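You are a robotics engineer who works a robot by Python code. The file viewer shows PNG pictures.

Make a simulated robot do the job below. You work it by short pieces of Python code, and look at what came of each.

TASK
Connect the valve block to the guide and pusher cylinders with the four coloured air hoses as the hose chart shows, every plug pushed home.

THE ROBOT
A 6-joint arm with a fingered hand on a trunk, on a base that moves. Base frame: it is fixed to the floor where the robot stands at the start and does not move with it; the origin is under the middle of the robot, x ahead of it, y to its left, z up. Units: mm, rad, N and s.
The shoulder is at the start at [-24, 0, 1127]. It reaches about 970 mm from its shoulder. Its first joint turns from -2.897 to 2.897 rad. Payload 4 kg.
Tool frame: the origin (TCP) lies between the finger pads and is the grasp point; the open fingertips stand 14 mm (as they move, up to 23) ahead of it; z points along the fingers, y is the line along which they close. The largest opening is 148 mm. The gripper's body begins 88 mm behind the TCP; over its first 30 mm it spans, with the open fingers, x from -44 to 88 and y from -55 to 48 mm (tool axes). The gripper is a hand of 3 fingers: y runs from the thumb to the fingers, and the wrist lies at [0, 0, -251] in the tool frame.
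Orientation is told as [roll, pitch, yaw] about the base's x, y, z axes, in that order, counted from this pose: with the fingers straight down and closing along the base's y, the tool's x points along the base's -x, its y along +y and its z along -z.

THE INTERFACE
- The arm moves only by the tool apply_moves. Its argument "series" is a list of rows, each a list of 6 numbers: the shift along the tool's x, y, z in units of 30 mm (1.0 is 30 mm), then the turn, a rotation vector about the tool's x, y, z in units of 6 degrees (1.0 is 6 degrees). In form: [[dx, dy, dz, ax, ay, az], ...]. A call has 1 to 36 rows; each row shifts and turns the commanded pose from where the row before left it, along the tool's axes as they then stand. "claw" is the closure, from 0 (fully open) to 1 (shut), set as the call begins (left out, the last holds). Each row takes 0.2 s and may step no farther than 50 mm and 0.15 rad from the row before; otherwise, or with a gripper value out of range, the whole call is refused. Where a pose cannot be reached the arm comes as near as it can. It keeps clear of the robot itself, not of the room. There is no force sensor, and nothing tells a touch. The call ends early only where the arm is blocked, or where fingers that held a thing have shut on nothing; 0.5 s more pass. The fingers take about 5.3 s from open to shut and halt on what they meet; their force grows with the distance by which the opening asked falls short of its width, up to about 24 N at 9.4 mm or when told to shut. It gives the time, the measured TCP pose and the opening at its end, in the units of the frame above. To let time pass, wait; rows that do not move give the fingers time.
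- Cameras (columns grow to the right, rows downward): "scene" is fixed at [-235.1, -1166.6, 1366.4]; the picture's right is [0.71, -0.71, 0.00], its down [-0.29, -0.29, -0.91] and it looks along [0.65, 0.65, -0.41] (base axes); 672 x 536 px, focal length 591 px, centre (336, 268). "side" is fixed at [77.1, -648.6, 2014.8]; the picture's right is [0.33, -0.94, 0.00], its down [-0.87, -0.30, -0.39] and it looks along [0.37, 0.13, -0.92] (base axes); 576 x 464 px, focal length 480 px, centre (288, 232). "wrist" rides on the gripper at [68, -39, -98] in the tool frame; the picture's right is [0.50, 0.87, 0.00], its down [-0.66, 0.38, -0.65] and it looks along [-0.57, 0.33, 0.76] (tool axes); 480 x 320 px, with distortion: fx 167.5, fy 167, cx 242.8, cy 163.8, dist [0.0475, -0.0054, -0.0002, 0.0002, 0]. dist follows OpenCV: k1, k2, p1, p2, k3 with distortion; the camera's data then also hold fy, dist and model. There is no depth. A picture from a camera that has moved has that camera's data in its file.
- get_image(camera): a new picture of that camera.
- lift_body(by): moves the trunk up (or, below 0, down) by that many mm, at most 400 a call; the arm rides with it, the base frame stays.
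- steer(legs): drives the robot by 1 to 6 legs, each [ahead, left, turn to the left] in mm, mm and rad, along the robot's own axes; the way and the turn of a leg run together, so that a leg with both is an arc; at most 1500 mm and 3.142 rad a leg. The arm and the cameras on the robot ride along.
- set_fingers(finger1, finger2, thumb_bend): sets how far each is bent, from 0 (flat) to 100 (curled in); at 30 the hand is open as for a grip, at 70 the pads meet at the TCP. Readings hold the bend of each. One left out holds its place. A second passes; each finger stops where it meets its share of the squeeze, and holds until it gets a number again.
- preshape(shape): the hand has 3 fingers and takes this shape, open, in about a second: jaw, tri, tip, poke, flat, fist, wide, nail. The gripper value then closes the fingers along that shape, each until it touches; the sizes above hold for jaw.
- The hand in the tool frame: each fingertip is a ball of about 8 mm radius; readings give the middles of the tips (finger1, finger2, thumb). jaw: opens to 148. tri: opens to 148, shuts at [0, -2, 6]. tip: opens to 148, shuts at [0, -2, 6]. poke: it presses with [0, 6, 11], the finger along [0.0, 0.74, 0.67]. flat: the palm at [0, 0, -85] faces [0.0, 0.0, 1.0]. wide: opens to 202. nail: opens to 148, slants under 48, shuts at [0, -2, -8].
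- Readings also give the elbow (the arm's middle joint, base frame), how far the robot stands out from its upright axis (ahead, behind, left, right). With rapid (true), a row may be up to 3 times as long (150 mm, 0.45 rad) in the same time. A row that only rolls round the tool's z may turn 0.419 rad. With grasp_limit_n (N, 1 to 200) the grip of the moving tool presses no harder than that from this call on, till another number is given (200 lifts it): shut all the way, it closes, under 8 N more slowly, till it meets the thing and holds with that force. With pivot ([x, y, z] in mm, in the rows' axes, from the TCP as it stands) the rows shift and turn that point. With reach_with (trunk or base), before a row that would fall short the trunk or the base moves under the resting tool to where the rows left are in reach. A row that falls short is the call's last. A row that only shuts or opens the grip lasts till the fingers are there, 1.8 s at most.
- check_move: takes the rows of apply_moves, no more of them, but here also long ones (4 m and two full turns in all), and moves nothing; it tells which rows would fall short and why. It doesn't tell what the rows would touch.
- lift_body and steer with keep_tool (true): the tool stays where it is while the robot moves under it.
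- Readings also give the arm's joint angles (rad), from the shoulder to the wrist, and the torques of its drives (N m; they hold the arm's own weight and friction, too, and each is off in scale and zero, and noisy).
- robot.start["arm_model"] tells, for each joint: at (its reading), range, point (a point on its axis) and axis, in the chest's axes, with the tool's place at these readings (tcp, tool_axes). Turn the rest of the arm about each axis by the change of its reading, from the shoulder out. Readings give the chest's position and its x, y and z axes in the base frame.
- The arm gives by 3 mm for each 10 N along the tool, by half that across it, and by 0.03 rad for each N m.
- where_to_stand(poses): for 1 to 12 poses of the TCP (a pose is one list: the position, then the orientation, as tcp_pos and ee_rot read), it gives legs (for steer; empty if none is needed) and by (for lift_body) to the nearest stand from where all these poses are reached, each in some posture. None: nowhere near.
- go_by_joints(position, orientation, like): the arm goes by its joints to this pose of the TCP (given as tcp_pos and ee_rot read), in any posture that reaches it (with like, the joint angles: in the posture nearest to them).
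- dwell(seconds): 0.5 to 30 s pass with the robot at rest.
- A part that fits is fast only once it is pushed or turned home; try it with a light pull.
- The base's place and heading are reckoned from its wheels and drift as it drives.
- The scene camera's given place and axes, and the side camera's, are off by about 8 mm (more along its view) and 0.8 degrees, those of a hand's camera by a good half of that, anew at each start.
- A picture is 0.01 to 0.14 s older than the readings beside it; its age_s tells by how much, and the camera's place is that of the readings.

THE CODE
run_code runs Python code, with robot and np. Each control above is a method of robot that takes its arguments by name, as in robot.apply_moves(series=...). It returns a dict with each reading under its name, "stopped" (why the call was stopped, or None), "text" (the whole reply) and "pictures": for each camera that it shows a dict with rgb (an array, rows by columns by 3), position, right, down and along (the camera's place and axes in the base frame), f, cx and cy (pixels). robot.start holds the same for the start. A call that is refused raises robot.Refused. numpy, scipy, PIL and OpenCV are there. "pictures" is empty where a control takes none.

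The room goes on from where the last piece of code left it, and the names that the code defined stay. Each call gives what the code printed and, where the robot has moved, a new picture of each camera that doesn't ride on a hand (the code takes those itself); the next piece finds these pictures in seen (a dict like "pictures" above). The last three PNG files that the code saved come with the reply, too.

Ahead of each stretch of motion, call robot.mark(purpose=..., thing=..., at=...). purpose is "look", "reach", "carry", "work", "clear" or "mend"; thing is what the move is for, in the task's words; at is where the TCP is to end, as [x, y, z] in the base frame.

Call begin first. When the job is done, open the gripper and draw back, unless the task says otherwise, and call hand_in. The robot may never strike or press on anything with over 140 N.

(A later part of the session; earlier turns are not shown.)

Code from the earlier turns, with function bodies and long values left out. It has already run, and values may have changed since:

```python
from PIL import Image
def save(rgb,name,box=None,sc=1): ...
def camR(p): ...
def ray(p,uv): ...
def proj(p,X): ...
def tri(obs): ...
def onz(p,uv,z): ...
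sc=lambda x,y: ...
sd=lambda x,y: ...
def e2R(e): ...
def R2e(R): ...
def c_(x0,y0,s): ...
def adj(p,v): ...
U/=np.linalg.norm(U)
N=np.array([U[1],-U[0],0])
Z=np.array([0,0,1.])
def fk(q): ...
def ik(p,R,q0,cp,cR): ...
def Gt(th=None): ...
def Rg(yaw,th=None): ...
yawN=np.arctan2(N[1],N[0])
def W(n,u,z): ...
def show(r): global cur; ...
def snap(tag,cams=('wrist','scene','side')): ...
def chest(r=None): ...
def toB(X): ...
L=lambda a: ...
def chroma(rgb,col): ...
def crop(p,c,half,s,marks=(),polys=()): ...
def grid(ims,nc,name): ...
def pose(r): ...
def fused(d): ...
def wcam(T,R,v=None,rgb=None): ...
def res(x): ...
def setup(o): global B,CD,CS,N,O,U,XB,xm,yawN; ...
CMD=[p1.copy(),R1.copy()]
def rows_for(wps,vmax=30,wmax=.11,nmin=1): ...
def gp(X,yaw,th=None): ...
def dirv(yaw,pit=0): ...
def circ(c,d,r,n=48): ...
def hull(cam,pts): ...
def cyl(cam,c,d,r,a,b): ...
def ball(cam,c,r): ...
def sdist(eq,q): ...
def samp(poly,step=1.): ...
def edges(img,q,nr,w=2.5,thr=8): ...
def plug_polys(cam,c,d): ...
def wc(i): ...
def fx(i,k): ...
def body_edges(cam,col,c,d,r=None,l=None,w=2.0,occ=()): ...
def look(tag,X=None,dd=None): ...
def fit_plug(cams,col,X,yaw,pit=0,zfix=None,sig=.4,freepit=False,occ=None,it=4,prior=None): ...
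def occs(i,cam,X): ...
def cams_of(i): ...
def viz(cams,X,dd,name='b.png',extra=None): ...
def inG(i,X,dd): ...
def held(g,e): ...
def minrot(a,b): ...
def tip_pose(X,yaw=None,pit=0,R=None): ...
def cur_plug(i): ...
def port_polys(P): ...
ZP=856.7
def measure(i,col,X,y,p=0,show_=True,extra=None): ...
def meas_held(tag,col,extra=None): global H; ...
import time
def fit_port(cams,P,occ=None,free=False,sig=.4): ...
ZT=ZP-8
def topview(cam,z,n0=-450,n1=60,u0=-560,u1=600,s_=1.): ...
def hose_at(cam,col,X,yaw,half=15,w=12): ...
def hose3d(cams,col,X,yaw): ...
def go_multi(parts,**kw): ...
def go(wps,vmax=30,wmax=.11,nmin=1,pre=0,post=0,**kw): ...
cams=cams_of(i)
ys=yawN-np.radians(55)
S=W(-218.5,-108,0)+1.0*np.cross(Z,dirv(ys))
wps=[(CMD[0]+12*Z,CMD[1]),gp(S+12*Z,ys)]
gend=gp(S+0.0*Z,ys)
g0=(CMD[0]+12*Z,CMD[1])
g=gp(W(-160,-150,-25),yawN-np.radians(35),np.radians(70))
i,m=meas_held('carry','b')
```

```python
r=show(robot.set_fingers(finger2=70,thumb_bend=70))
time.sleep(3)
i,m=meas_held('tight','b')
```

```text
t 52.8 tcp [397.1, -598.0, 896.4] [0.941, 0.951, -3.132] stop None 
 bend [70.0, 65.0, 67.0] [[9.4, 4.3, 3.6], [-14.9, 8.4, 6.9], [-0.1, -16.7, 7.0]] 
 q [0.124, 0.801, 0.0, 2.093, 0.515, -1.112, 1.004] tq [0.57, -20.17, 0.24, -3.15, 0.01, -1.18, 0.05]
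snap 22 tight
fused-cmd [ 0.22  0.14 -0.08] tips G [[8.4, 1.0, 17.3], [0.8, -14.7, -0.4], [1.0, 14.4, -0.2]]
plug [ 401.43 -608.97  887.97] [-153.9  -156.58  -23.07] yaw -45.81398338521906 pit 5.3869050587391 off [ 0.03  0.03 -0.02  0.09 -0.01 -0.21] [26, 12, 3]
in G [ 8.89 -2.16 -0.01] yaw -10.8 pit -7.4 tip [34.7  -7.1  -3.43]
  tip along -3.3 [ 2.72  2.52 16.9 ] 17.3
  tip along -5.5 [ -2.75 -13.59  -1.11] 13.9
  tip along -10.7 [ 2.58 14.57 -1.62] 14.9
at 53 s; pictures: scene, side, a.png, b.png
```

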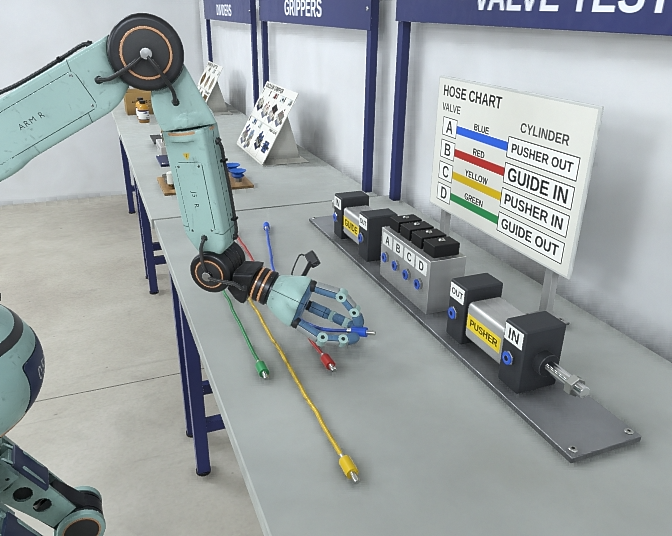

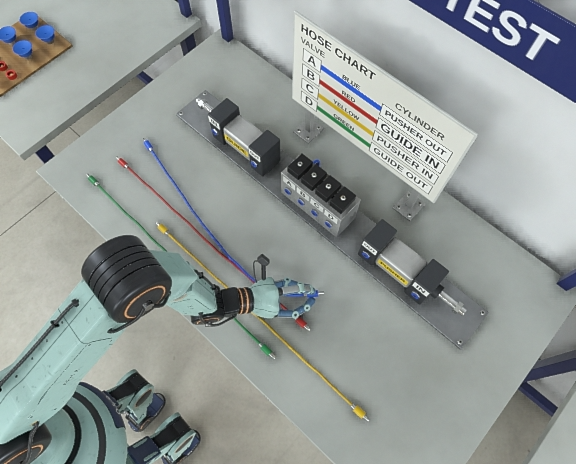

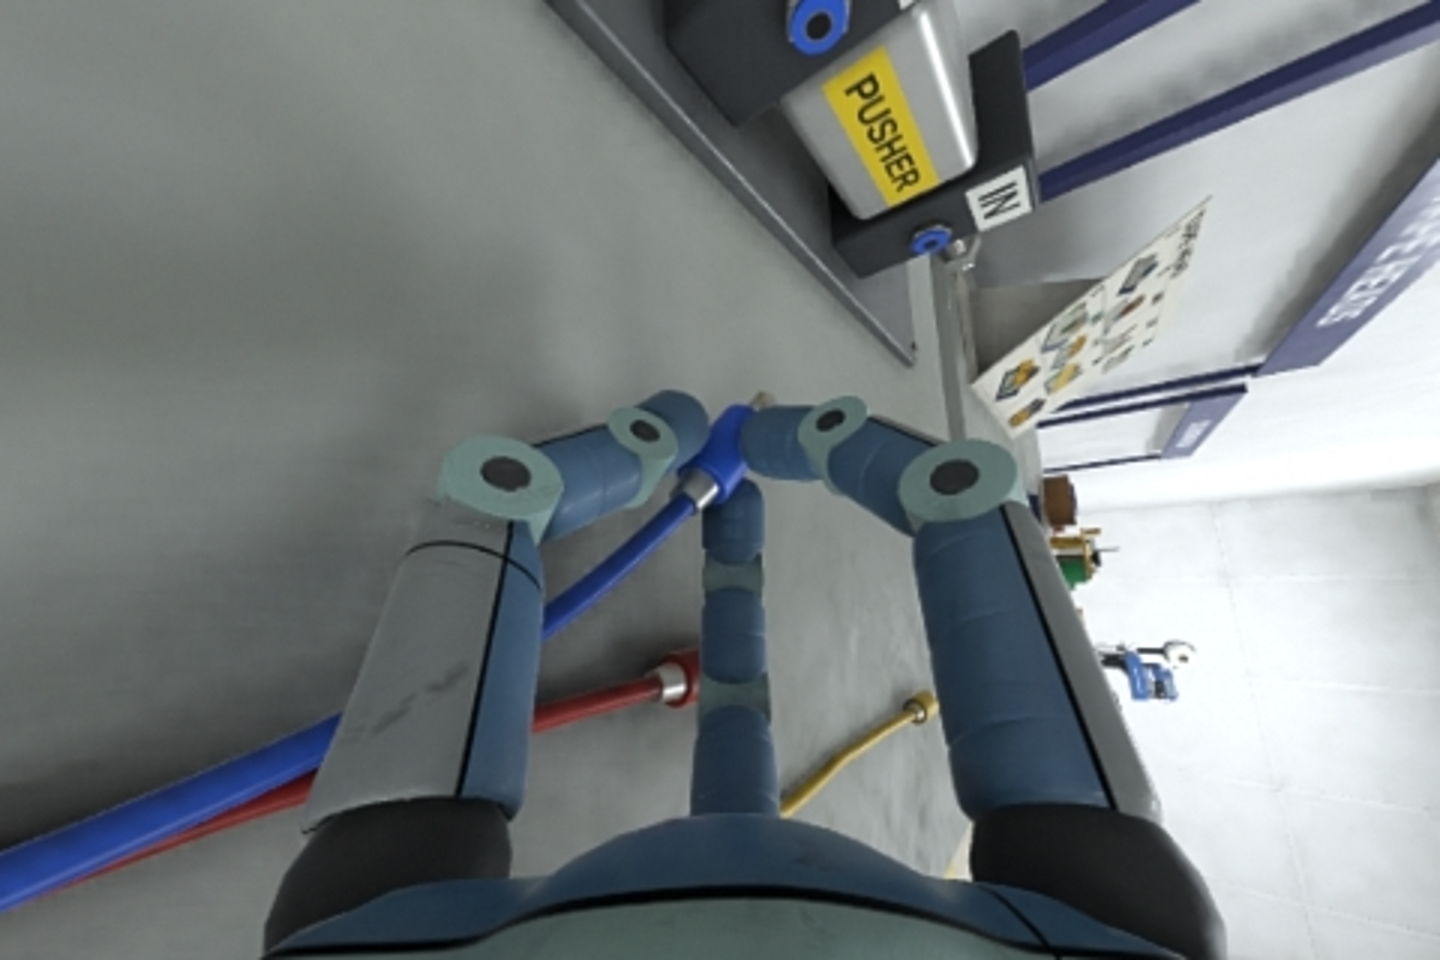

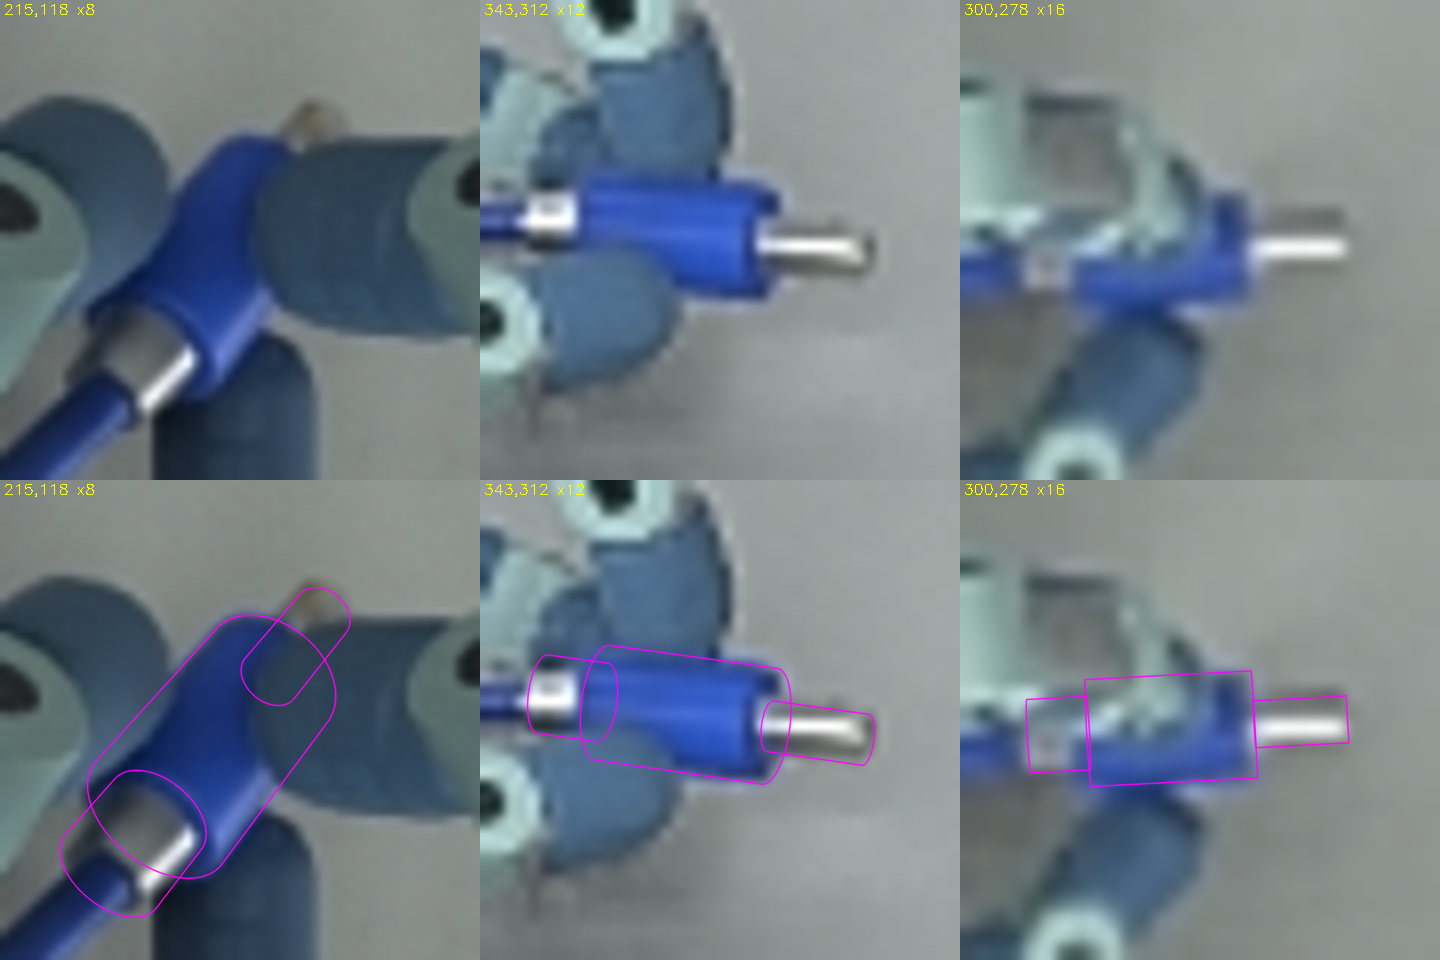

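```python
r=show(robot.set_fingers(finger1=65))
d1=robot.get_image(camera='scene')['pictures']['scene']
go([(CMD[0]+14*N-3*U,CMD[1])],nmin=2,grasp_limit_n=12)
time.sleep(3)
i,m=meas_held('tight2','b')
grid([crop(d1,(363,332),20,12)],1,'c.png')
```

```text
t 53.7 tcp [397.2, -597.9, 896.4] [0.941, 0.951, -3.132] stop None 
 bend [66.0, 64.0, 68.0] [[13.7, 7.1, 6.2], [-14.9, 8.4, 6.9], [0.0, -15.5, 7.2]] 
 q [0.124, 0.801, 0.0, 2.093, 0.515, -1.112, 1.004] tq [0.44, -20.05, 0.39, -3.14, -0.03, -1.19, 0.06]
t 54.5 tcp [408.8, -606.3, 896.6] [0.941, 0.951, -3.132] stop None 
 bend [65.0, 60.0, 70.0] [[13.7, 7.1, 6.2], [-21.1, 11.9, 8.7], [0.0, -4.0, 4.1]] 
 q [0.126, 0.81, 0.0, 2.046, 0.524, -1.077, 0.983] tq [0.72, -20.85, 0.42, -3.04, -0.1, -1.26, 0.06]
 rows 2 w 3.9 err(bench) [-0.07  0.32  0.24] [ 0.03 -0.01 -0.03]
snap 23 tight2
fused-cmd [0.12 0.26 0.11] tips G [[13.4, 0.7, 20.2], [0.3, -20.9, -4.4], [2.1, 3.5, 6.7]]
plug [ 401.73 -617.59  889.37] [-150.14 -164.36  -21.67] yaw -39.255645646324965 pit 5.814034158195443 off [ 0.03  0.02  0.21  0.07 -0.37 -0.03] [7, 13, 3]
in G [  3.83 -11.97   2.45] yaw -4.2 pit -7.2 tip [ 30.05 -13.9   -0.86]
  tip along 6.3 [ 3.31 13.13 18.54] 23.0
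  tip along -1.9 [-1.56 -9.02 -7.12] 11.6
  tip along -3.4 [ 1.61 15.19  3.87] 15.8
at 55 s; pictures: scene, side, a.png, b.png, c.png
```

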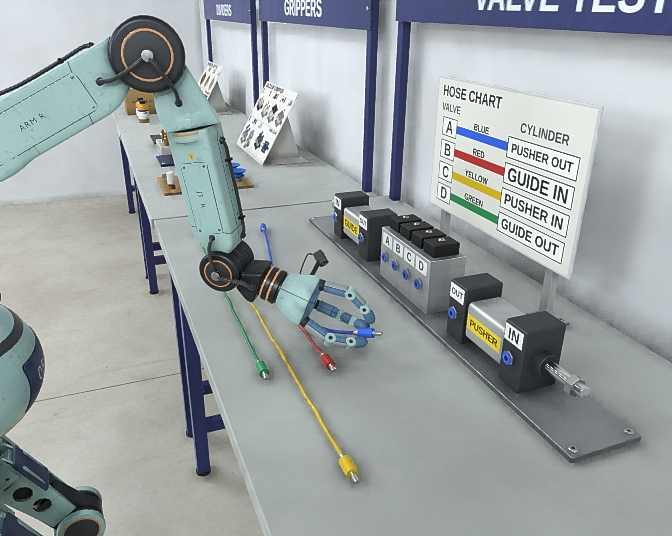

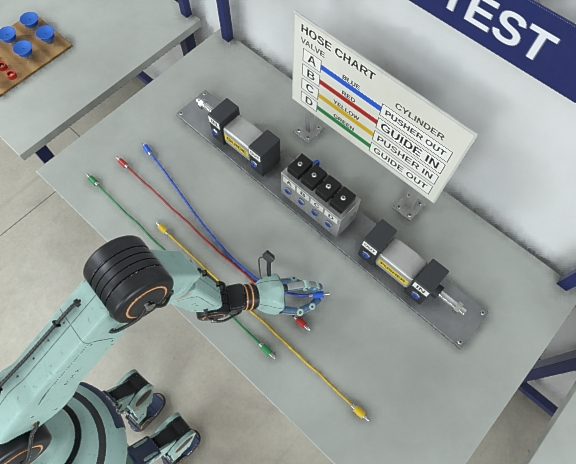

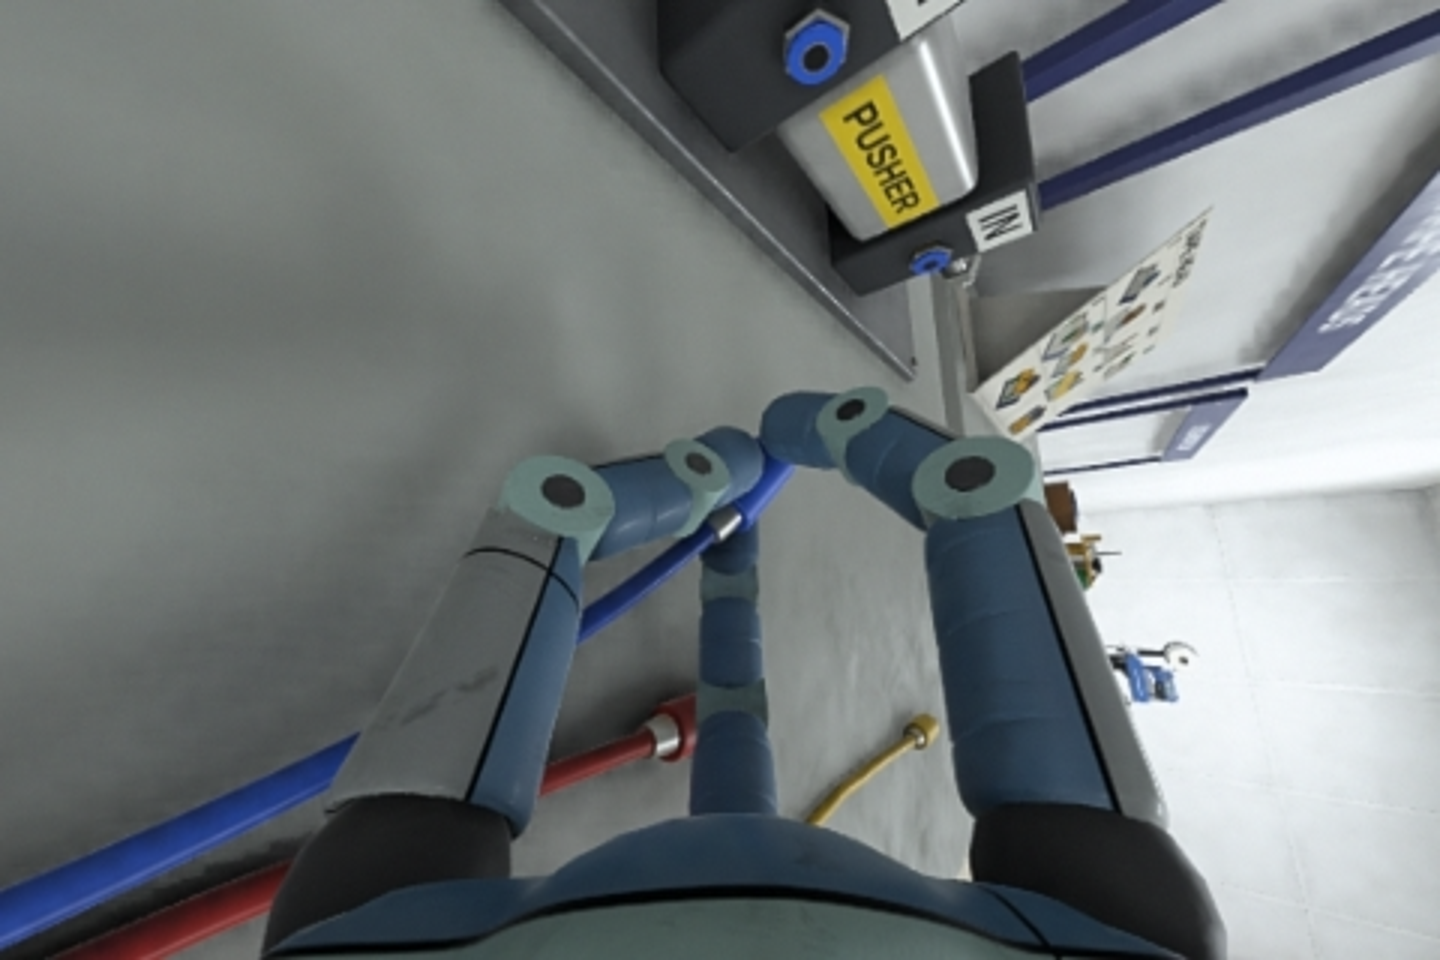

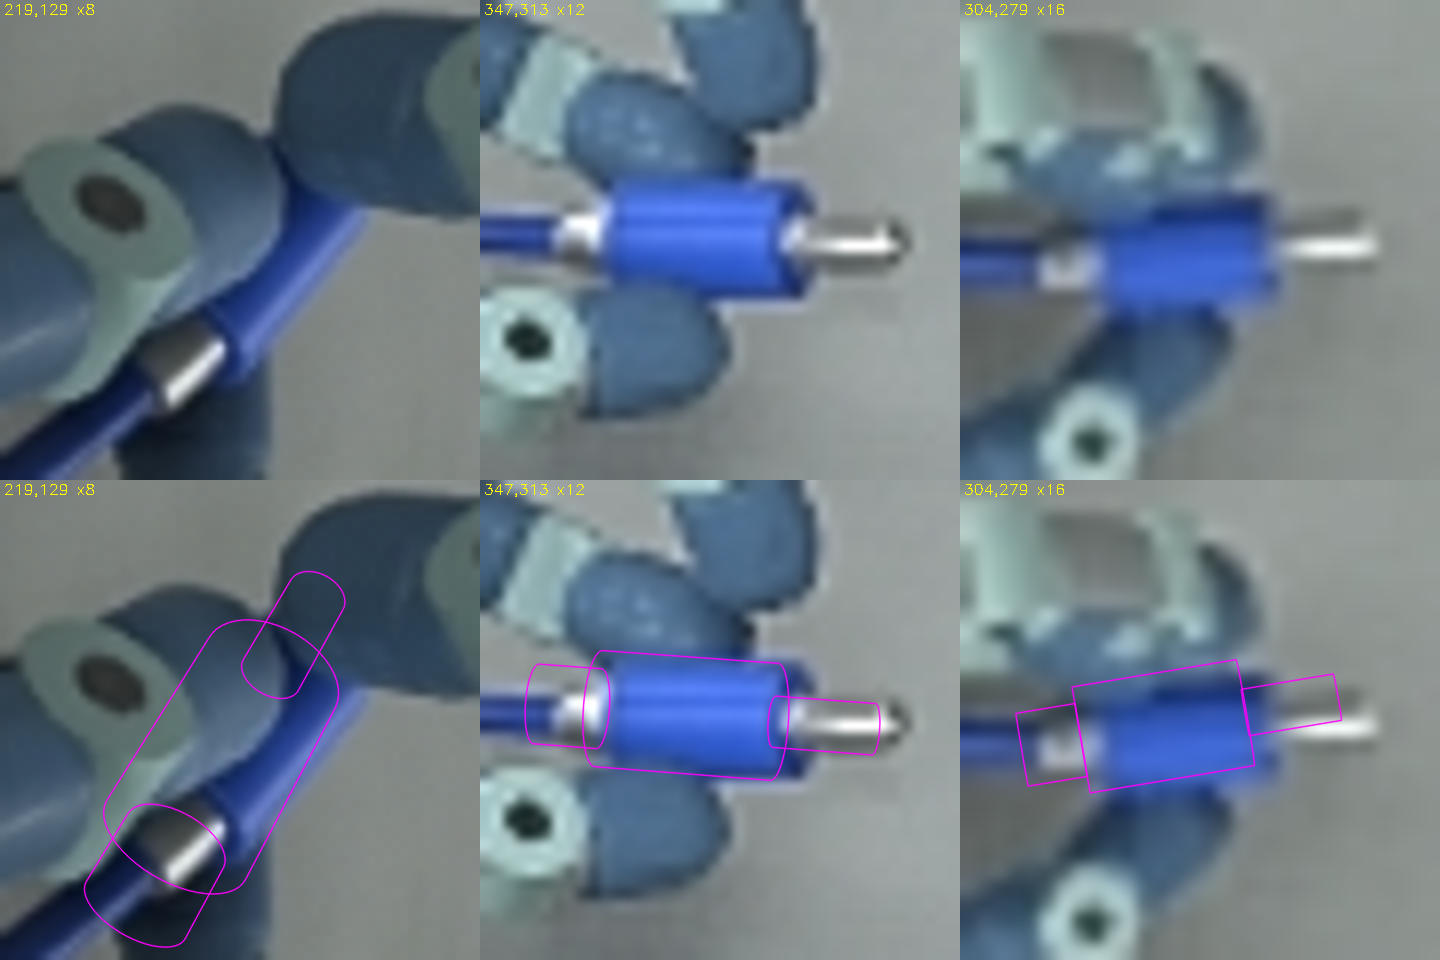

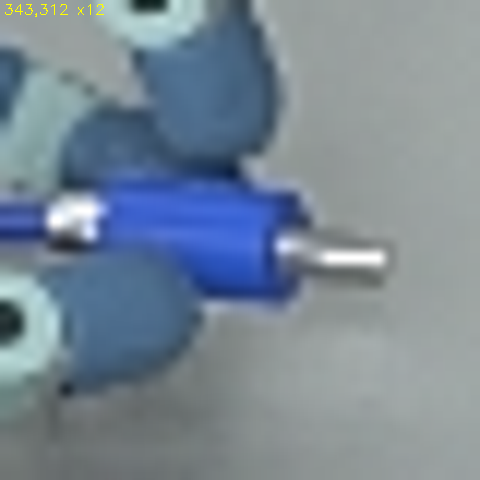

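```python
X,d_=cur_plug(i);m=measure(i,'b',X+4*d_,m[1]-.1,m[2]);
go([(CMD[0]+8*N-3*U,CMD[1])],nmin=3,claw=0.92,grasp_limit_n=8)
time.sleep(3)
H=held(np.array([8.5,-3,2.5]),dirv(-.17,-.14))
i,m=meas_held('recentre','b')
```

```text
plug [ 401.99 -621.43  889.76] [-148.37 -167.76  -21.28] yaw -44.862751895442024 pit 12.579383966708829 off [ 0.07  0.05 -0.    0.2  -0.03 -0.49] [23, 19, 5]
in G [  7.24 -13.74   2.06] yaw -9.5 pit -0.3 tip [ 33.37 -18.14   1.94]
  tip along 3.6 [ 2.61 15.03 18.15] 23.7
  tip along -5.6 [-1.38 -8.04 -6.51] 10.4
  tip along -7.9 [ 2.69 15.89  4.64] 16.8
t 56.2 tcp [415.8, -612.5, 895.8] [0.941, 0.951, -3.132] stop None 
 bend [66.0, 58.0, 72.0] [[11.9, 6.6, 5.8], [-25.6, 11.4, 10.3], [0.1, -3.1, 2.9]] 
 q [0.131, 0.817, 0.0, 2.018, 0.522, -1.059, 0.972] tq [0.8, -20.7, 0.21, -3.42, -0.08, -1.25, 0.09]
 rows 3 w 8.0 err(bench) [ 0.83  0.46 -0.56] [ 0.03 -0.01 -0.03]
snap 24 recentre
fused-cmd [ 0.84  0.38 -0.61] tips G [[12.0, 0.2, 18.9], [-0.6, -22.7, -8.8], [1.4, 2.7, 7.8]]
plug [ 420.35 -622.35  892.85] [-131.19 -161.22  -18.19] yaw -53.49231951052227 pit 4.1965440524439055 off [ 0.  0. -0.  0.  0.  0.] [0, 5, 0]
in G [ 9.56 -1.16  5.42] yaw -18.6 pit -8.1 tip [34.42 -9.55  1.68]
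  tip along -0.0 [ 2.49  1.39 13.48] 13.8
  tip along -0.7 [ -9.48 -21.73 -14.29] 27.7
  tip along -9.2 [0.5  0.97 1.12] 1.6
at 56 s; pictures: scene, side, a.png, b.png
```

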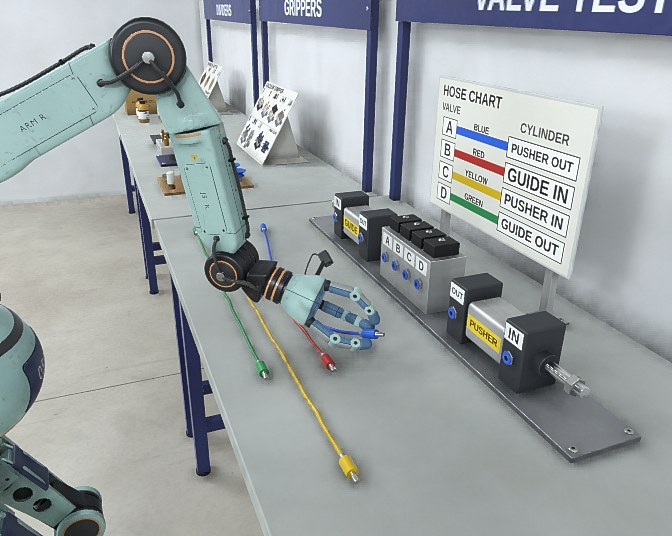

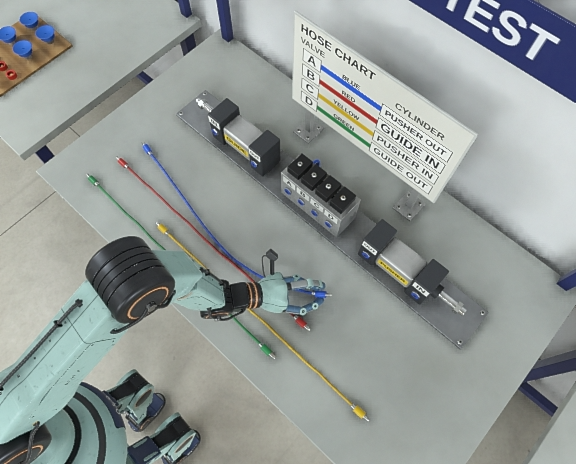

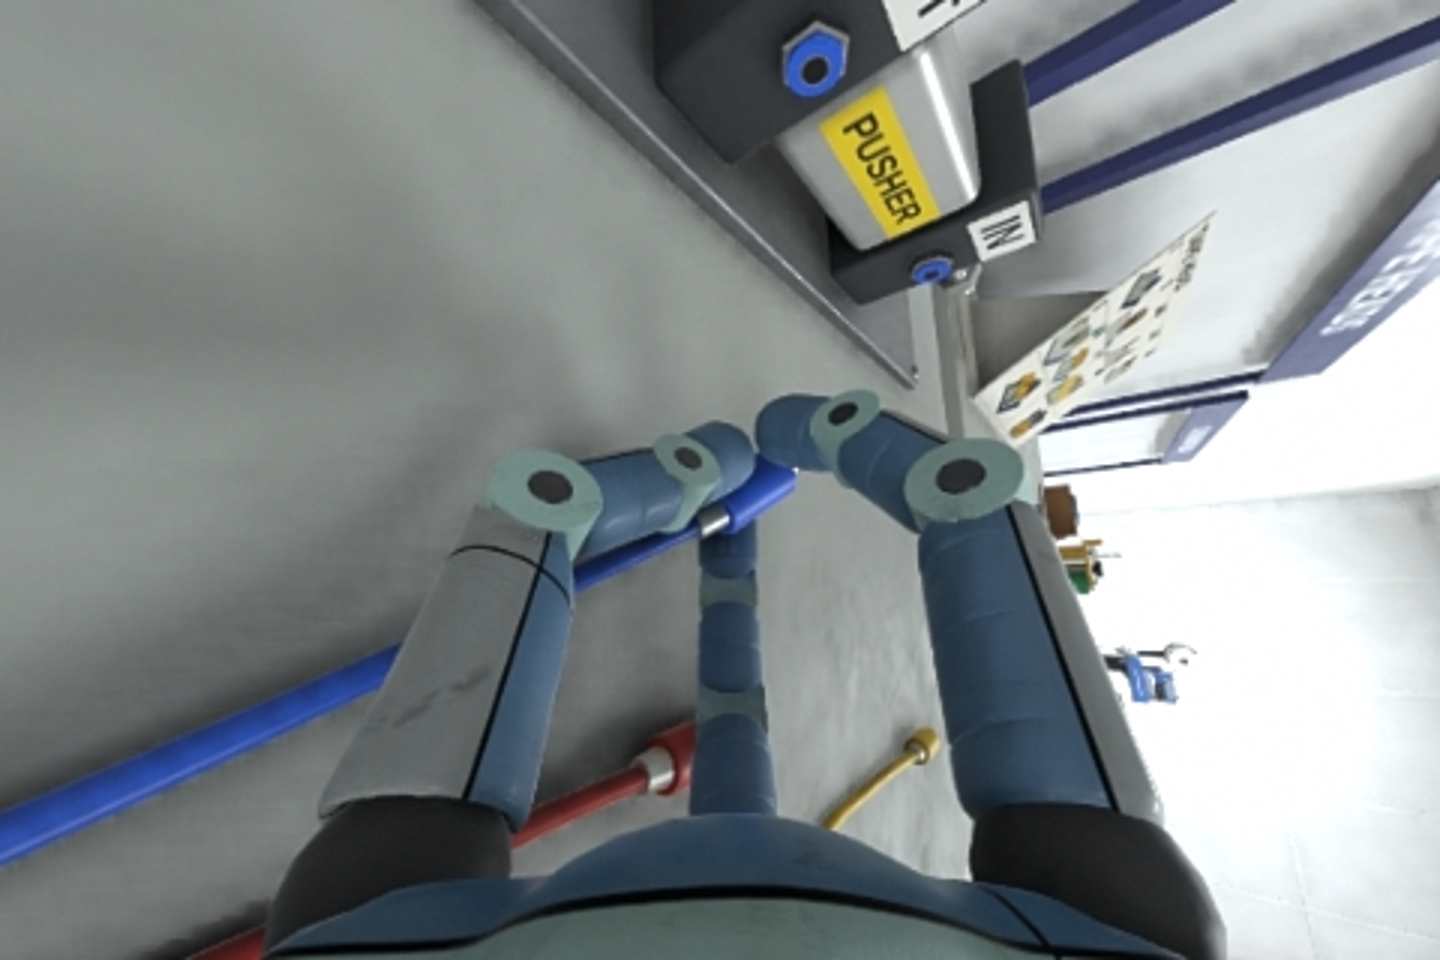

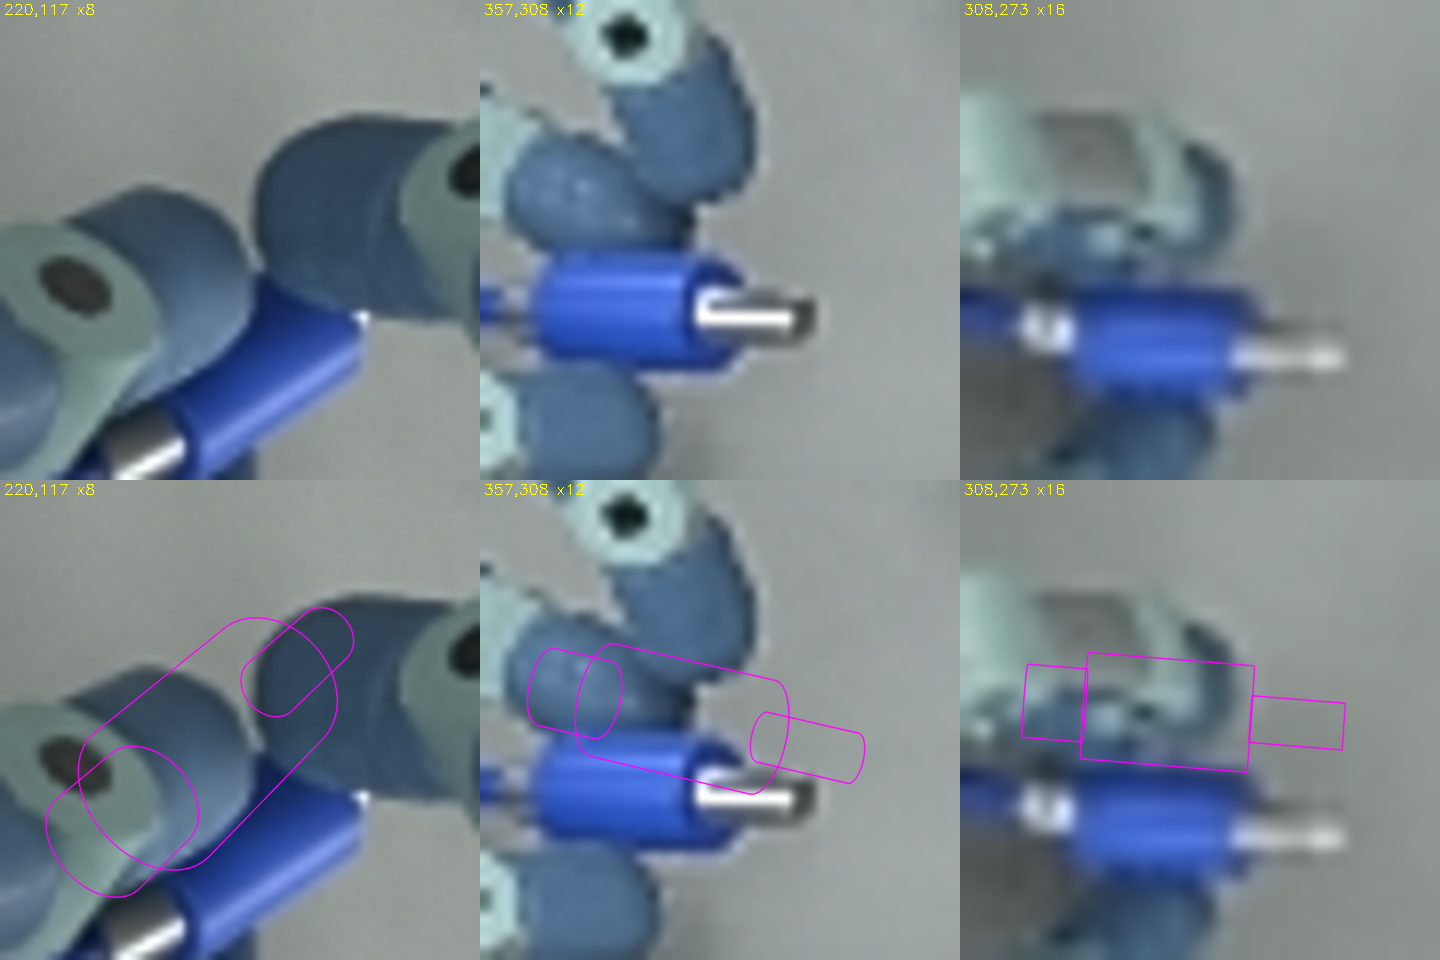

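```python
TH=np.radians(64)
S=W(-125,-170,0);S[2]=ZP+11.5;g=gp(S,yawN-np.radians(66))
robot.mark(purpose='mend',thing='blue hose plug',at=L(g[0]))
go([g],vmax=10,wmax=.11)
go([(CMD[0]+14*Z,CMD[1])],nmin=3,pre=2,claw=0.76)
time.sleep(3)
i=look('released');cams=cams_of(i)
Image.fromarray(np.concatenate([topview(c,ZP,-250,-100,-280,-40,3) for c in cams])).save('c.png')
```

```text
t 57.9 tcp [422.0, -629.6, 878.9] [0.797, 0.892, 2.494] stop None 
 bend [66.0, 58.0, 72.0] [[11.9, 6.6, 5.8], [-24.7, 12.9, 9.5], [0.1, -3.1, 2.9]] 
 q [0.003, 0.923, 0.0, 1.614, 1.424, -0.979, 0.522] tq [0.27, -23.21, 0.25, -4.91, -0.39, -1.1, 0.04]
 rows 7 w 8.7 err(bench) [-1.14  1.41  0.16] [ 0.03 -0.   -0.11]
t 59.7 tcp [422.5, -630.6, 892.9] [0.797, 0.892, 2.496] stop None 
 bend [61.0, 60.0, 60.0] [[22.6, 12.6, 5.9], [-22.5, 13.5, 6.4], [0.4, -26.6, 6.2]] 
 q [0.003, 0.894, 0.0, 1.627, 1.431, -0.976, 0.503] tq [0.44, -23.45, 0.19, -4.98, -0.34, -1.04, 0.0]
 rows 5 w 35.5 err(bench) [-0.28  0.7   0.16] [ 0.03 -0.    0.01]
snap 25 released
fused-cmd [ 0.    0.74 -0.55] tips G [[15.1, 0.4, 31.2], [-1.4, -22.9, -3.7], [-1.6, 23.2, -3.8]]
at 60 s; pictures: scene, side, a.png, b.png, c.png
```

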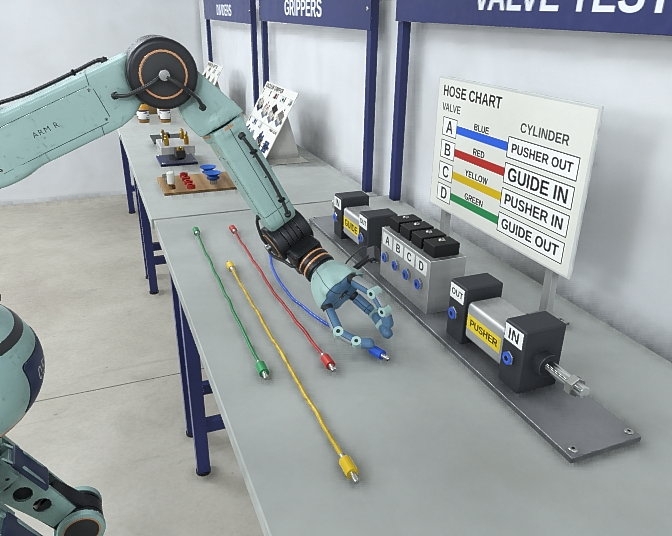

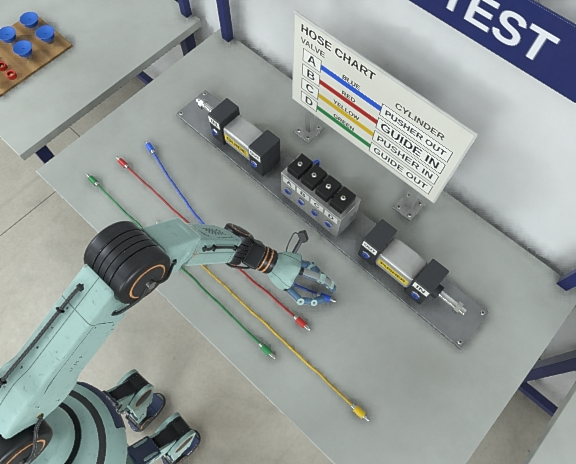

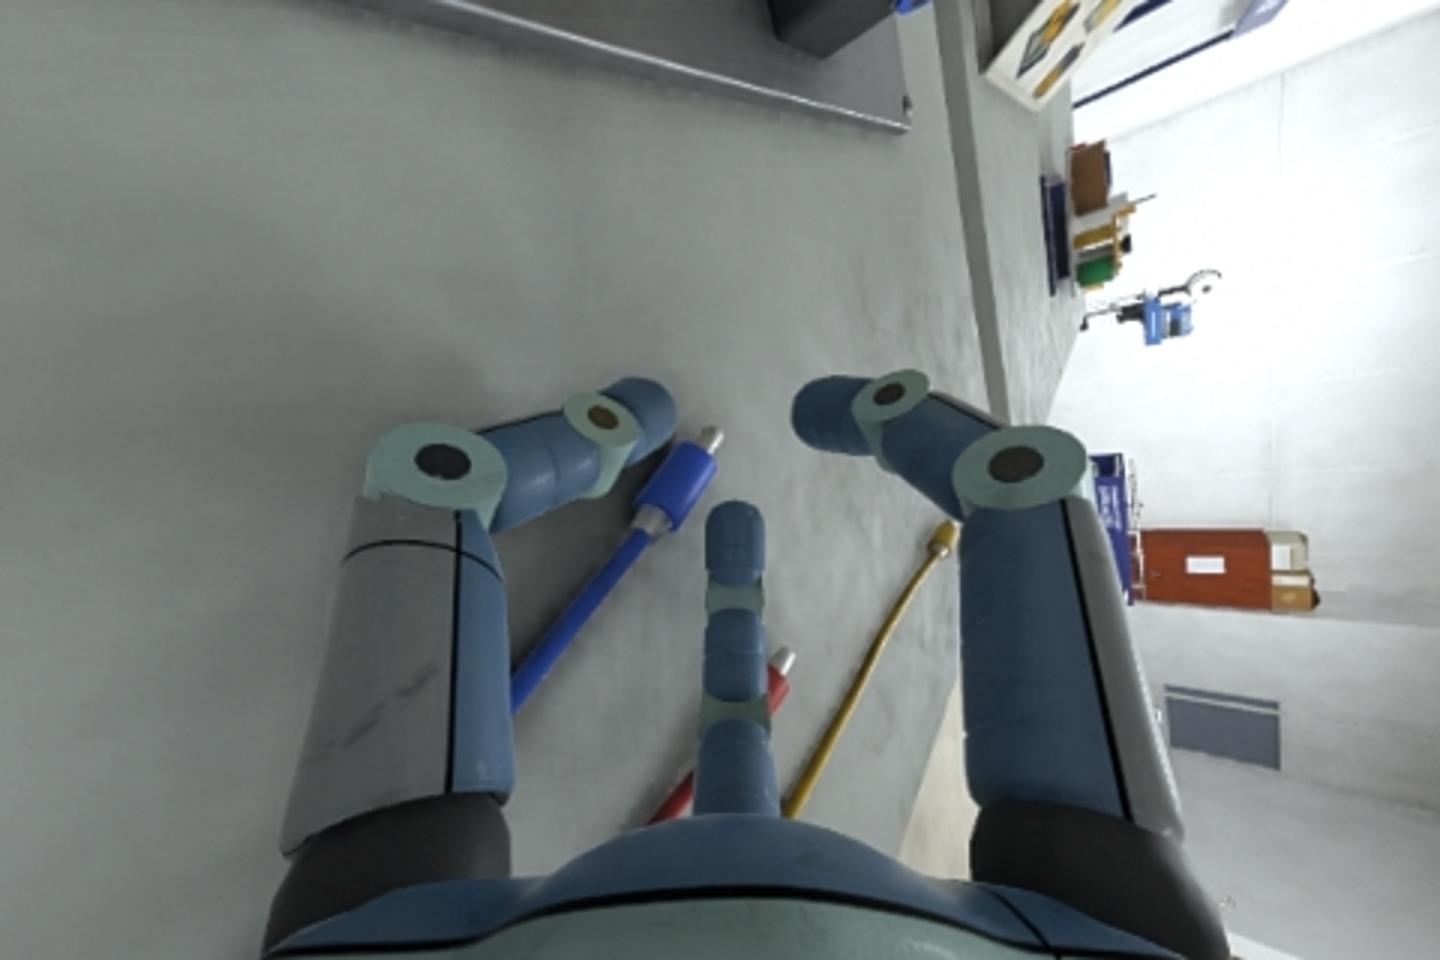

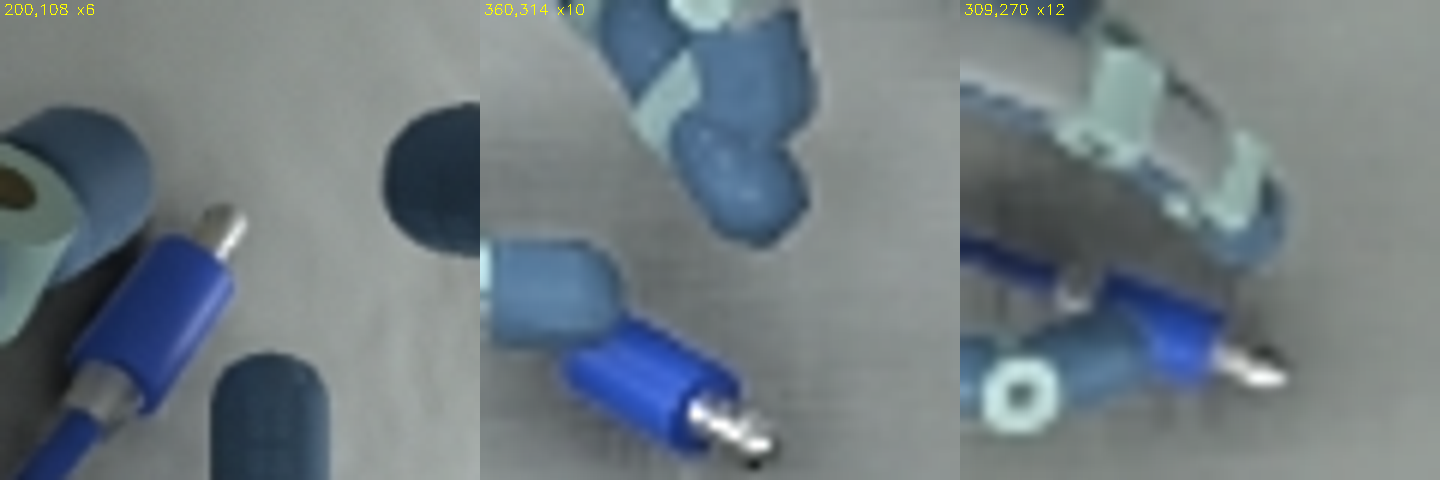

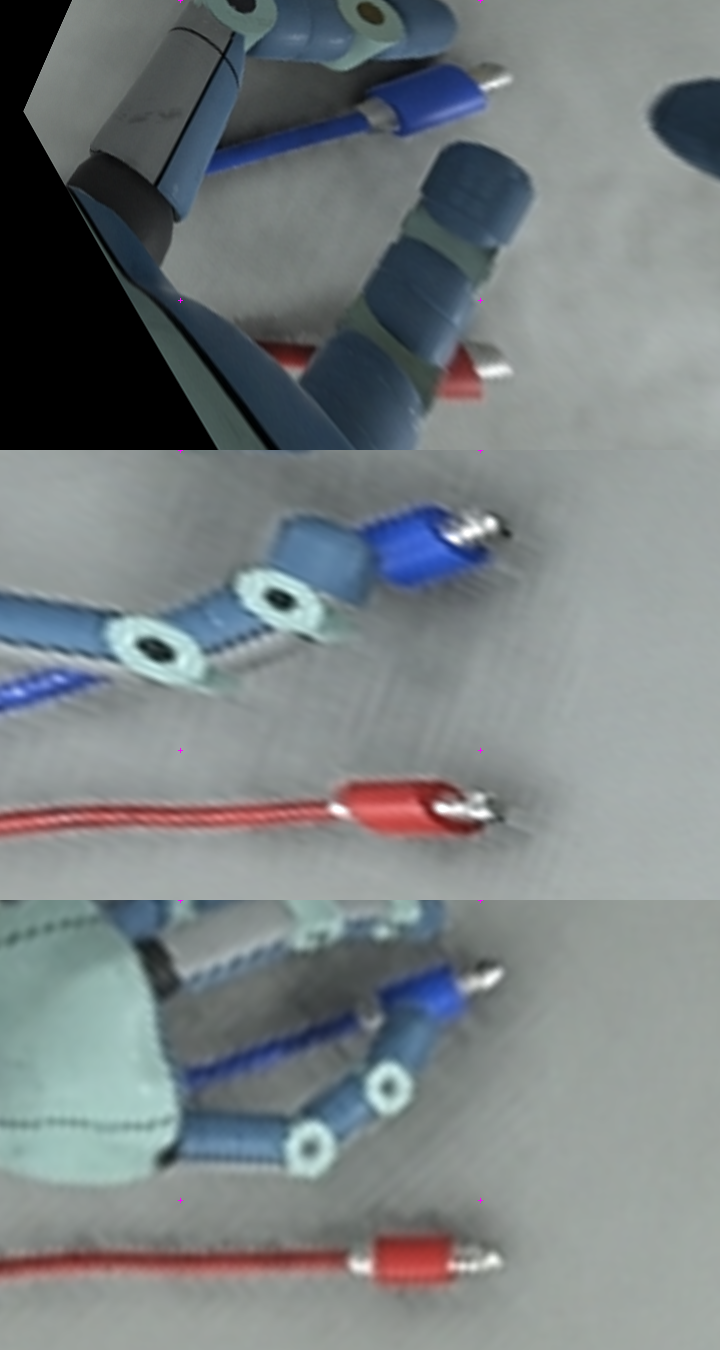

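```python
X=W(-132,-181,0);X[2]=ZP
Xp,yp,_=fit_plug(cams,'b',X,yawN-np.radians(70),occ=[occs(i,c,X) for c in cams]);Xp[2]=ZP
X=W(-220,-178,0);X[2]=ZP
XrR,yrR,_=fit_plug(cams[1:],'r',X,yawN-np.radians(90),zfix=ZP+.6)
BACK=1.5;dp=dirv(yp)
g0=gp(Xp-BACK*dp+21*Z,yp);g=gp(Xp-BACK*dp+6.0*Z,yp)
robot.mark(purpose='reach',thing='blue hose plug',at=L(g[0]))
go([g0,g],vmax=7,grasp_limit_n=4)
i=look('at bR',Xp,dp)
cams=cams_of(i);X_,y_,p_=fit_plug(cams,'b',Xp,yp,occ=[occs(i,c,Xp) for c in cams]);g_,e_=inG(i,X_,dirv(y_))
```

```text
plug [ 410.97 -639.12  857.1 ] [-133.02 -180.34  -53.94] yaw -71.32128046114168 pit -5.770474745585657e-06 off [ 0.02 -0.06 -0.18  0.06  0.05 -0.13] [66, 22, 11]
plug [ 332.1  -602.27  857.3 ] [-220.05 -178.38  -53.74] yaw -88.59031029320728 pit 4.9202021795834236e-05 off [-0.08  0.04  0.09 -0.12] [22, 16]
t 61.1 tcp [411.0, -634.5, 873.3] [0.794, 0.892, 2.404] stop None 
 bend [61.0, 60.0, 60.0] [[22.6, 12.6, 5.9], [-23.3, 13.8, 6.0], [0.4, -26.6, 6.2]] 
 q [0.005, 0.953, 0.0, 1.56, 1.522, -1.018, 0.489] tq [0.24, -22.73, 0.35, -5.15, -0.24, -0.73, 0.03]
 rows 5 w 35.3 err(bench) [-0.86  1.36  0.06] [ 0.13 -0.04  0.19]
snap 26 at bR
fused-cmd [ 0.07  0.98 -0.15] tips G [[15.1, 0.4, 31.2], [-2.0, -23.6, -4.0], [-1.6, 23.2, -3.8]]
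plug [ 411.22 -639.26  857.08] [-132.74 -180.37  -53.96] yaw -70.47890299130822 pit -0.0009611305117593107 off [-0.   -0.03 -0.12 -0.03  0.07 -0.19] [78, 22, 8]
in G [ 2.57 -0.15 -5.46] yaw 0.7 pit 0.2 tip [29.07  0.17 -5.38]
at 61 s; pictures: scene, side, a.png, b.png
```

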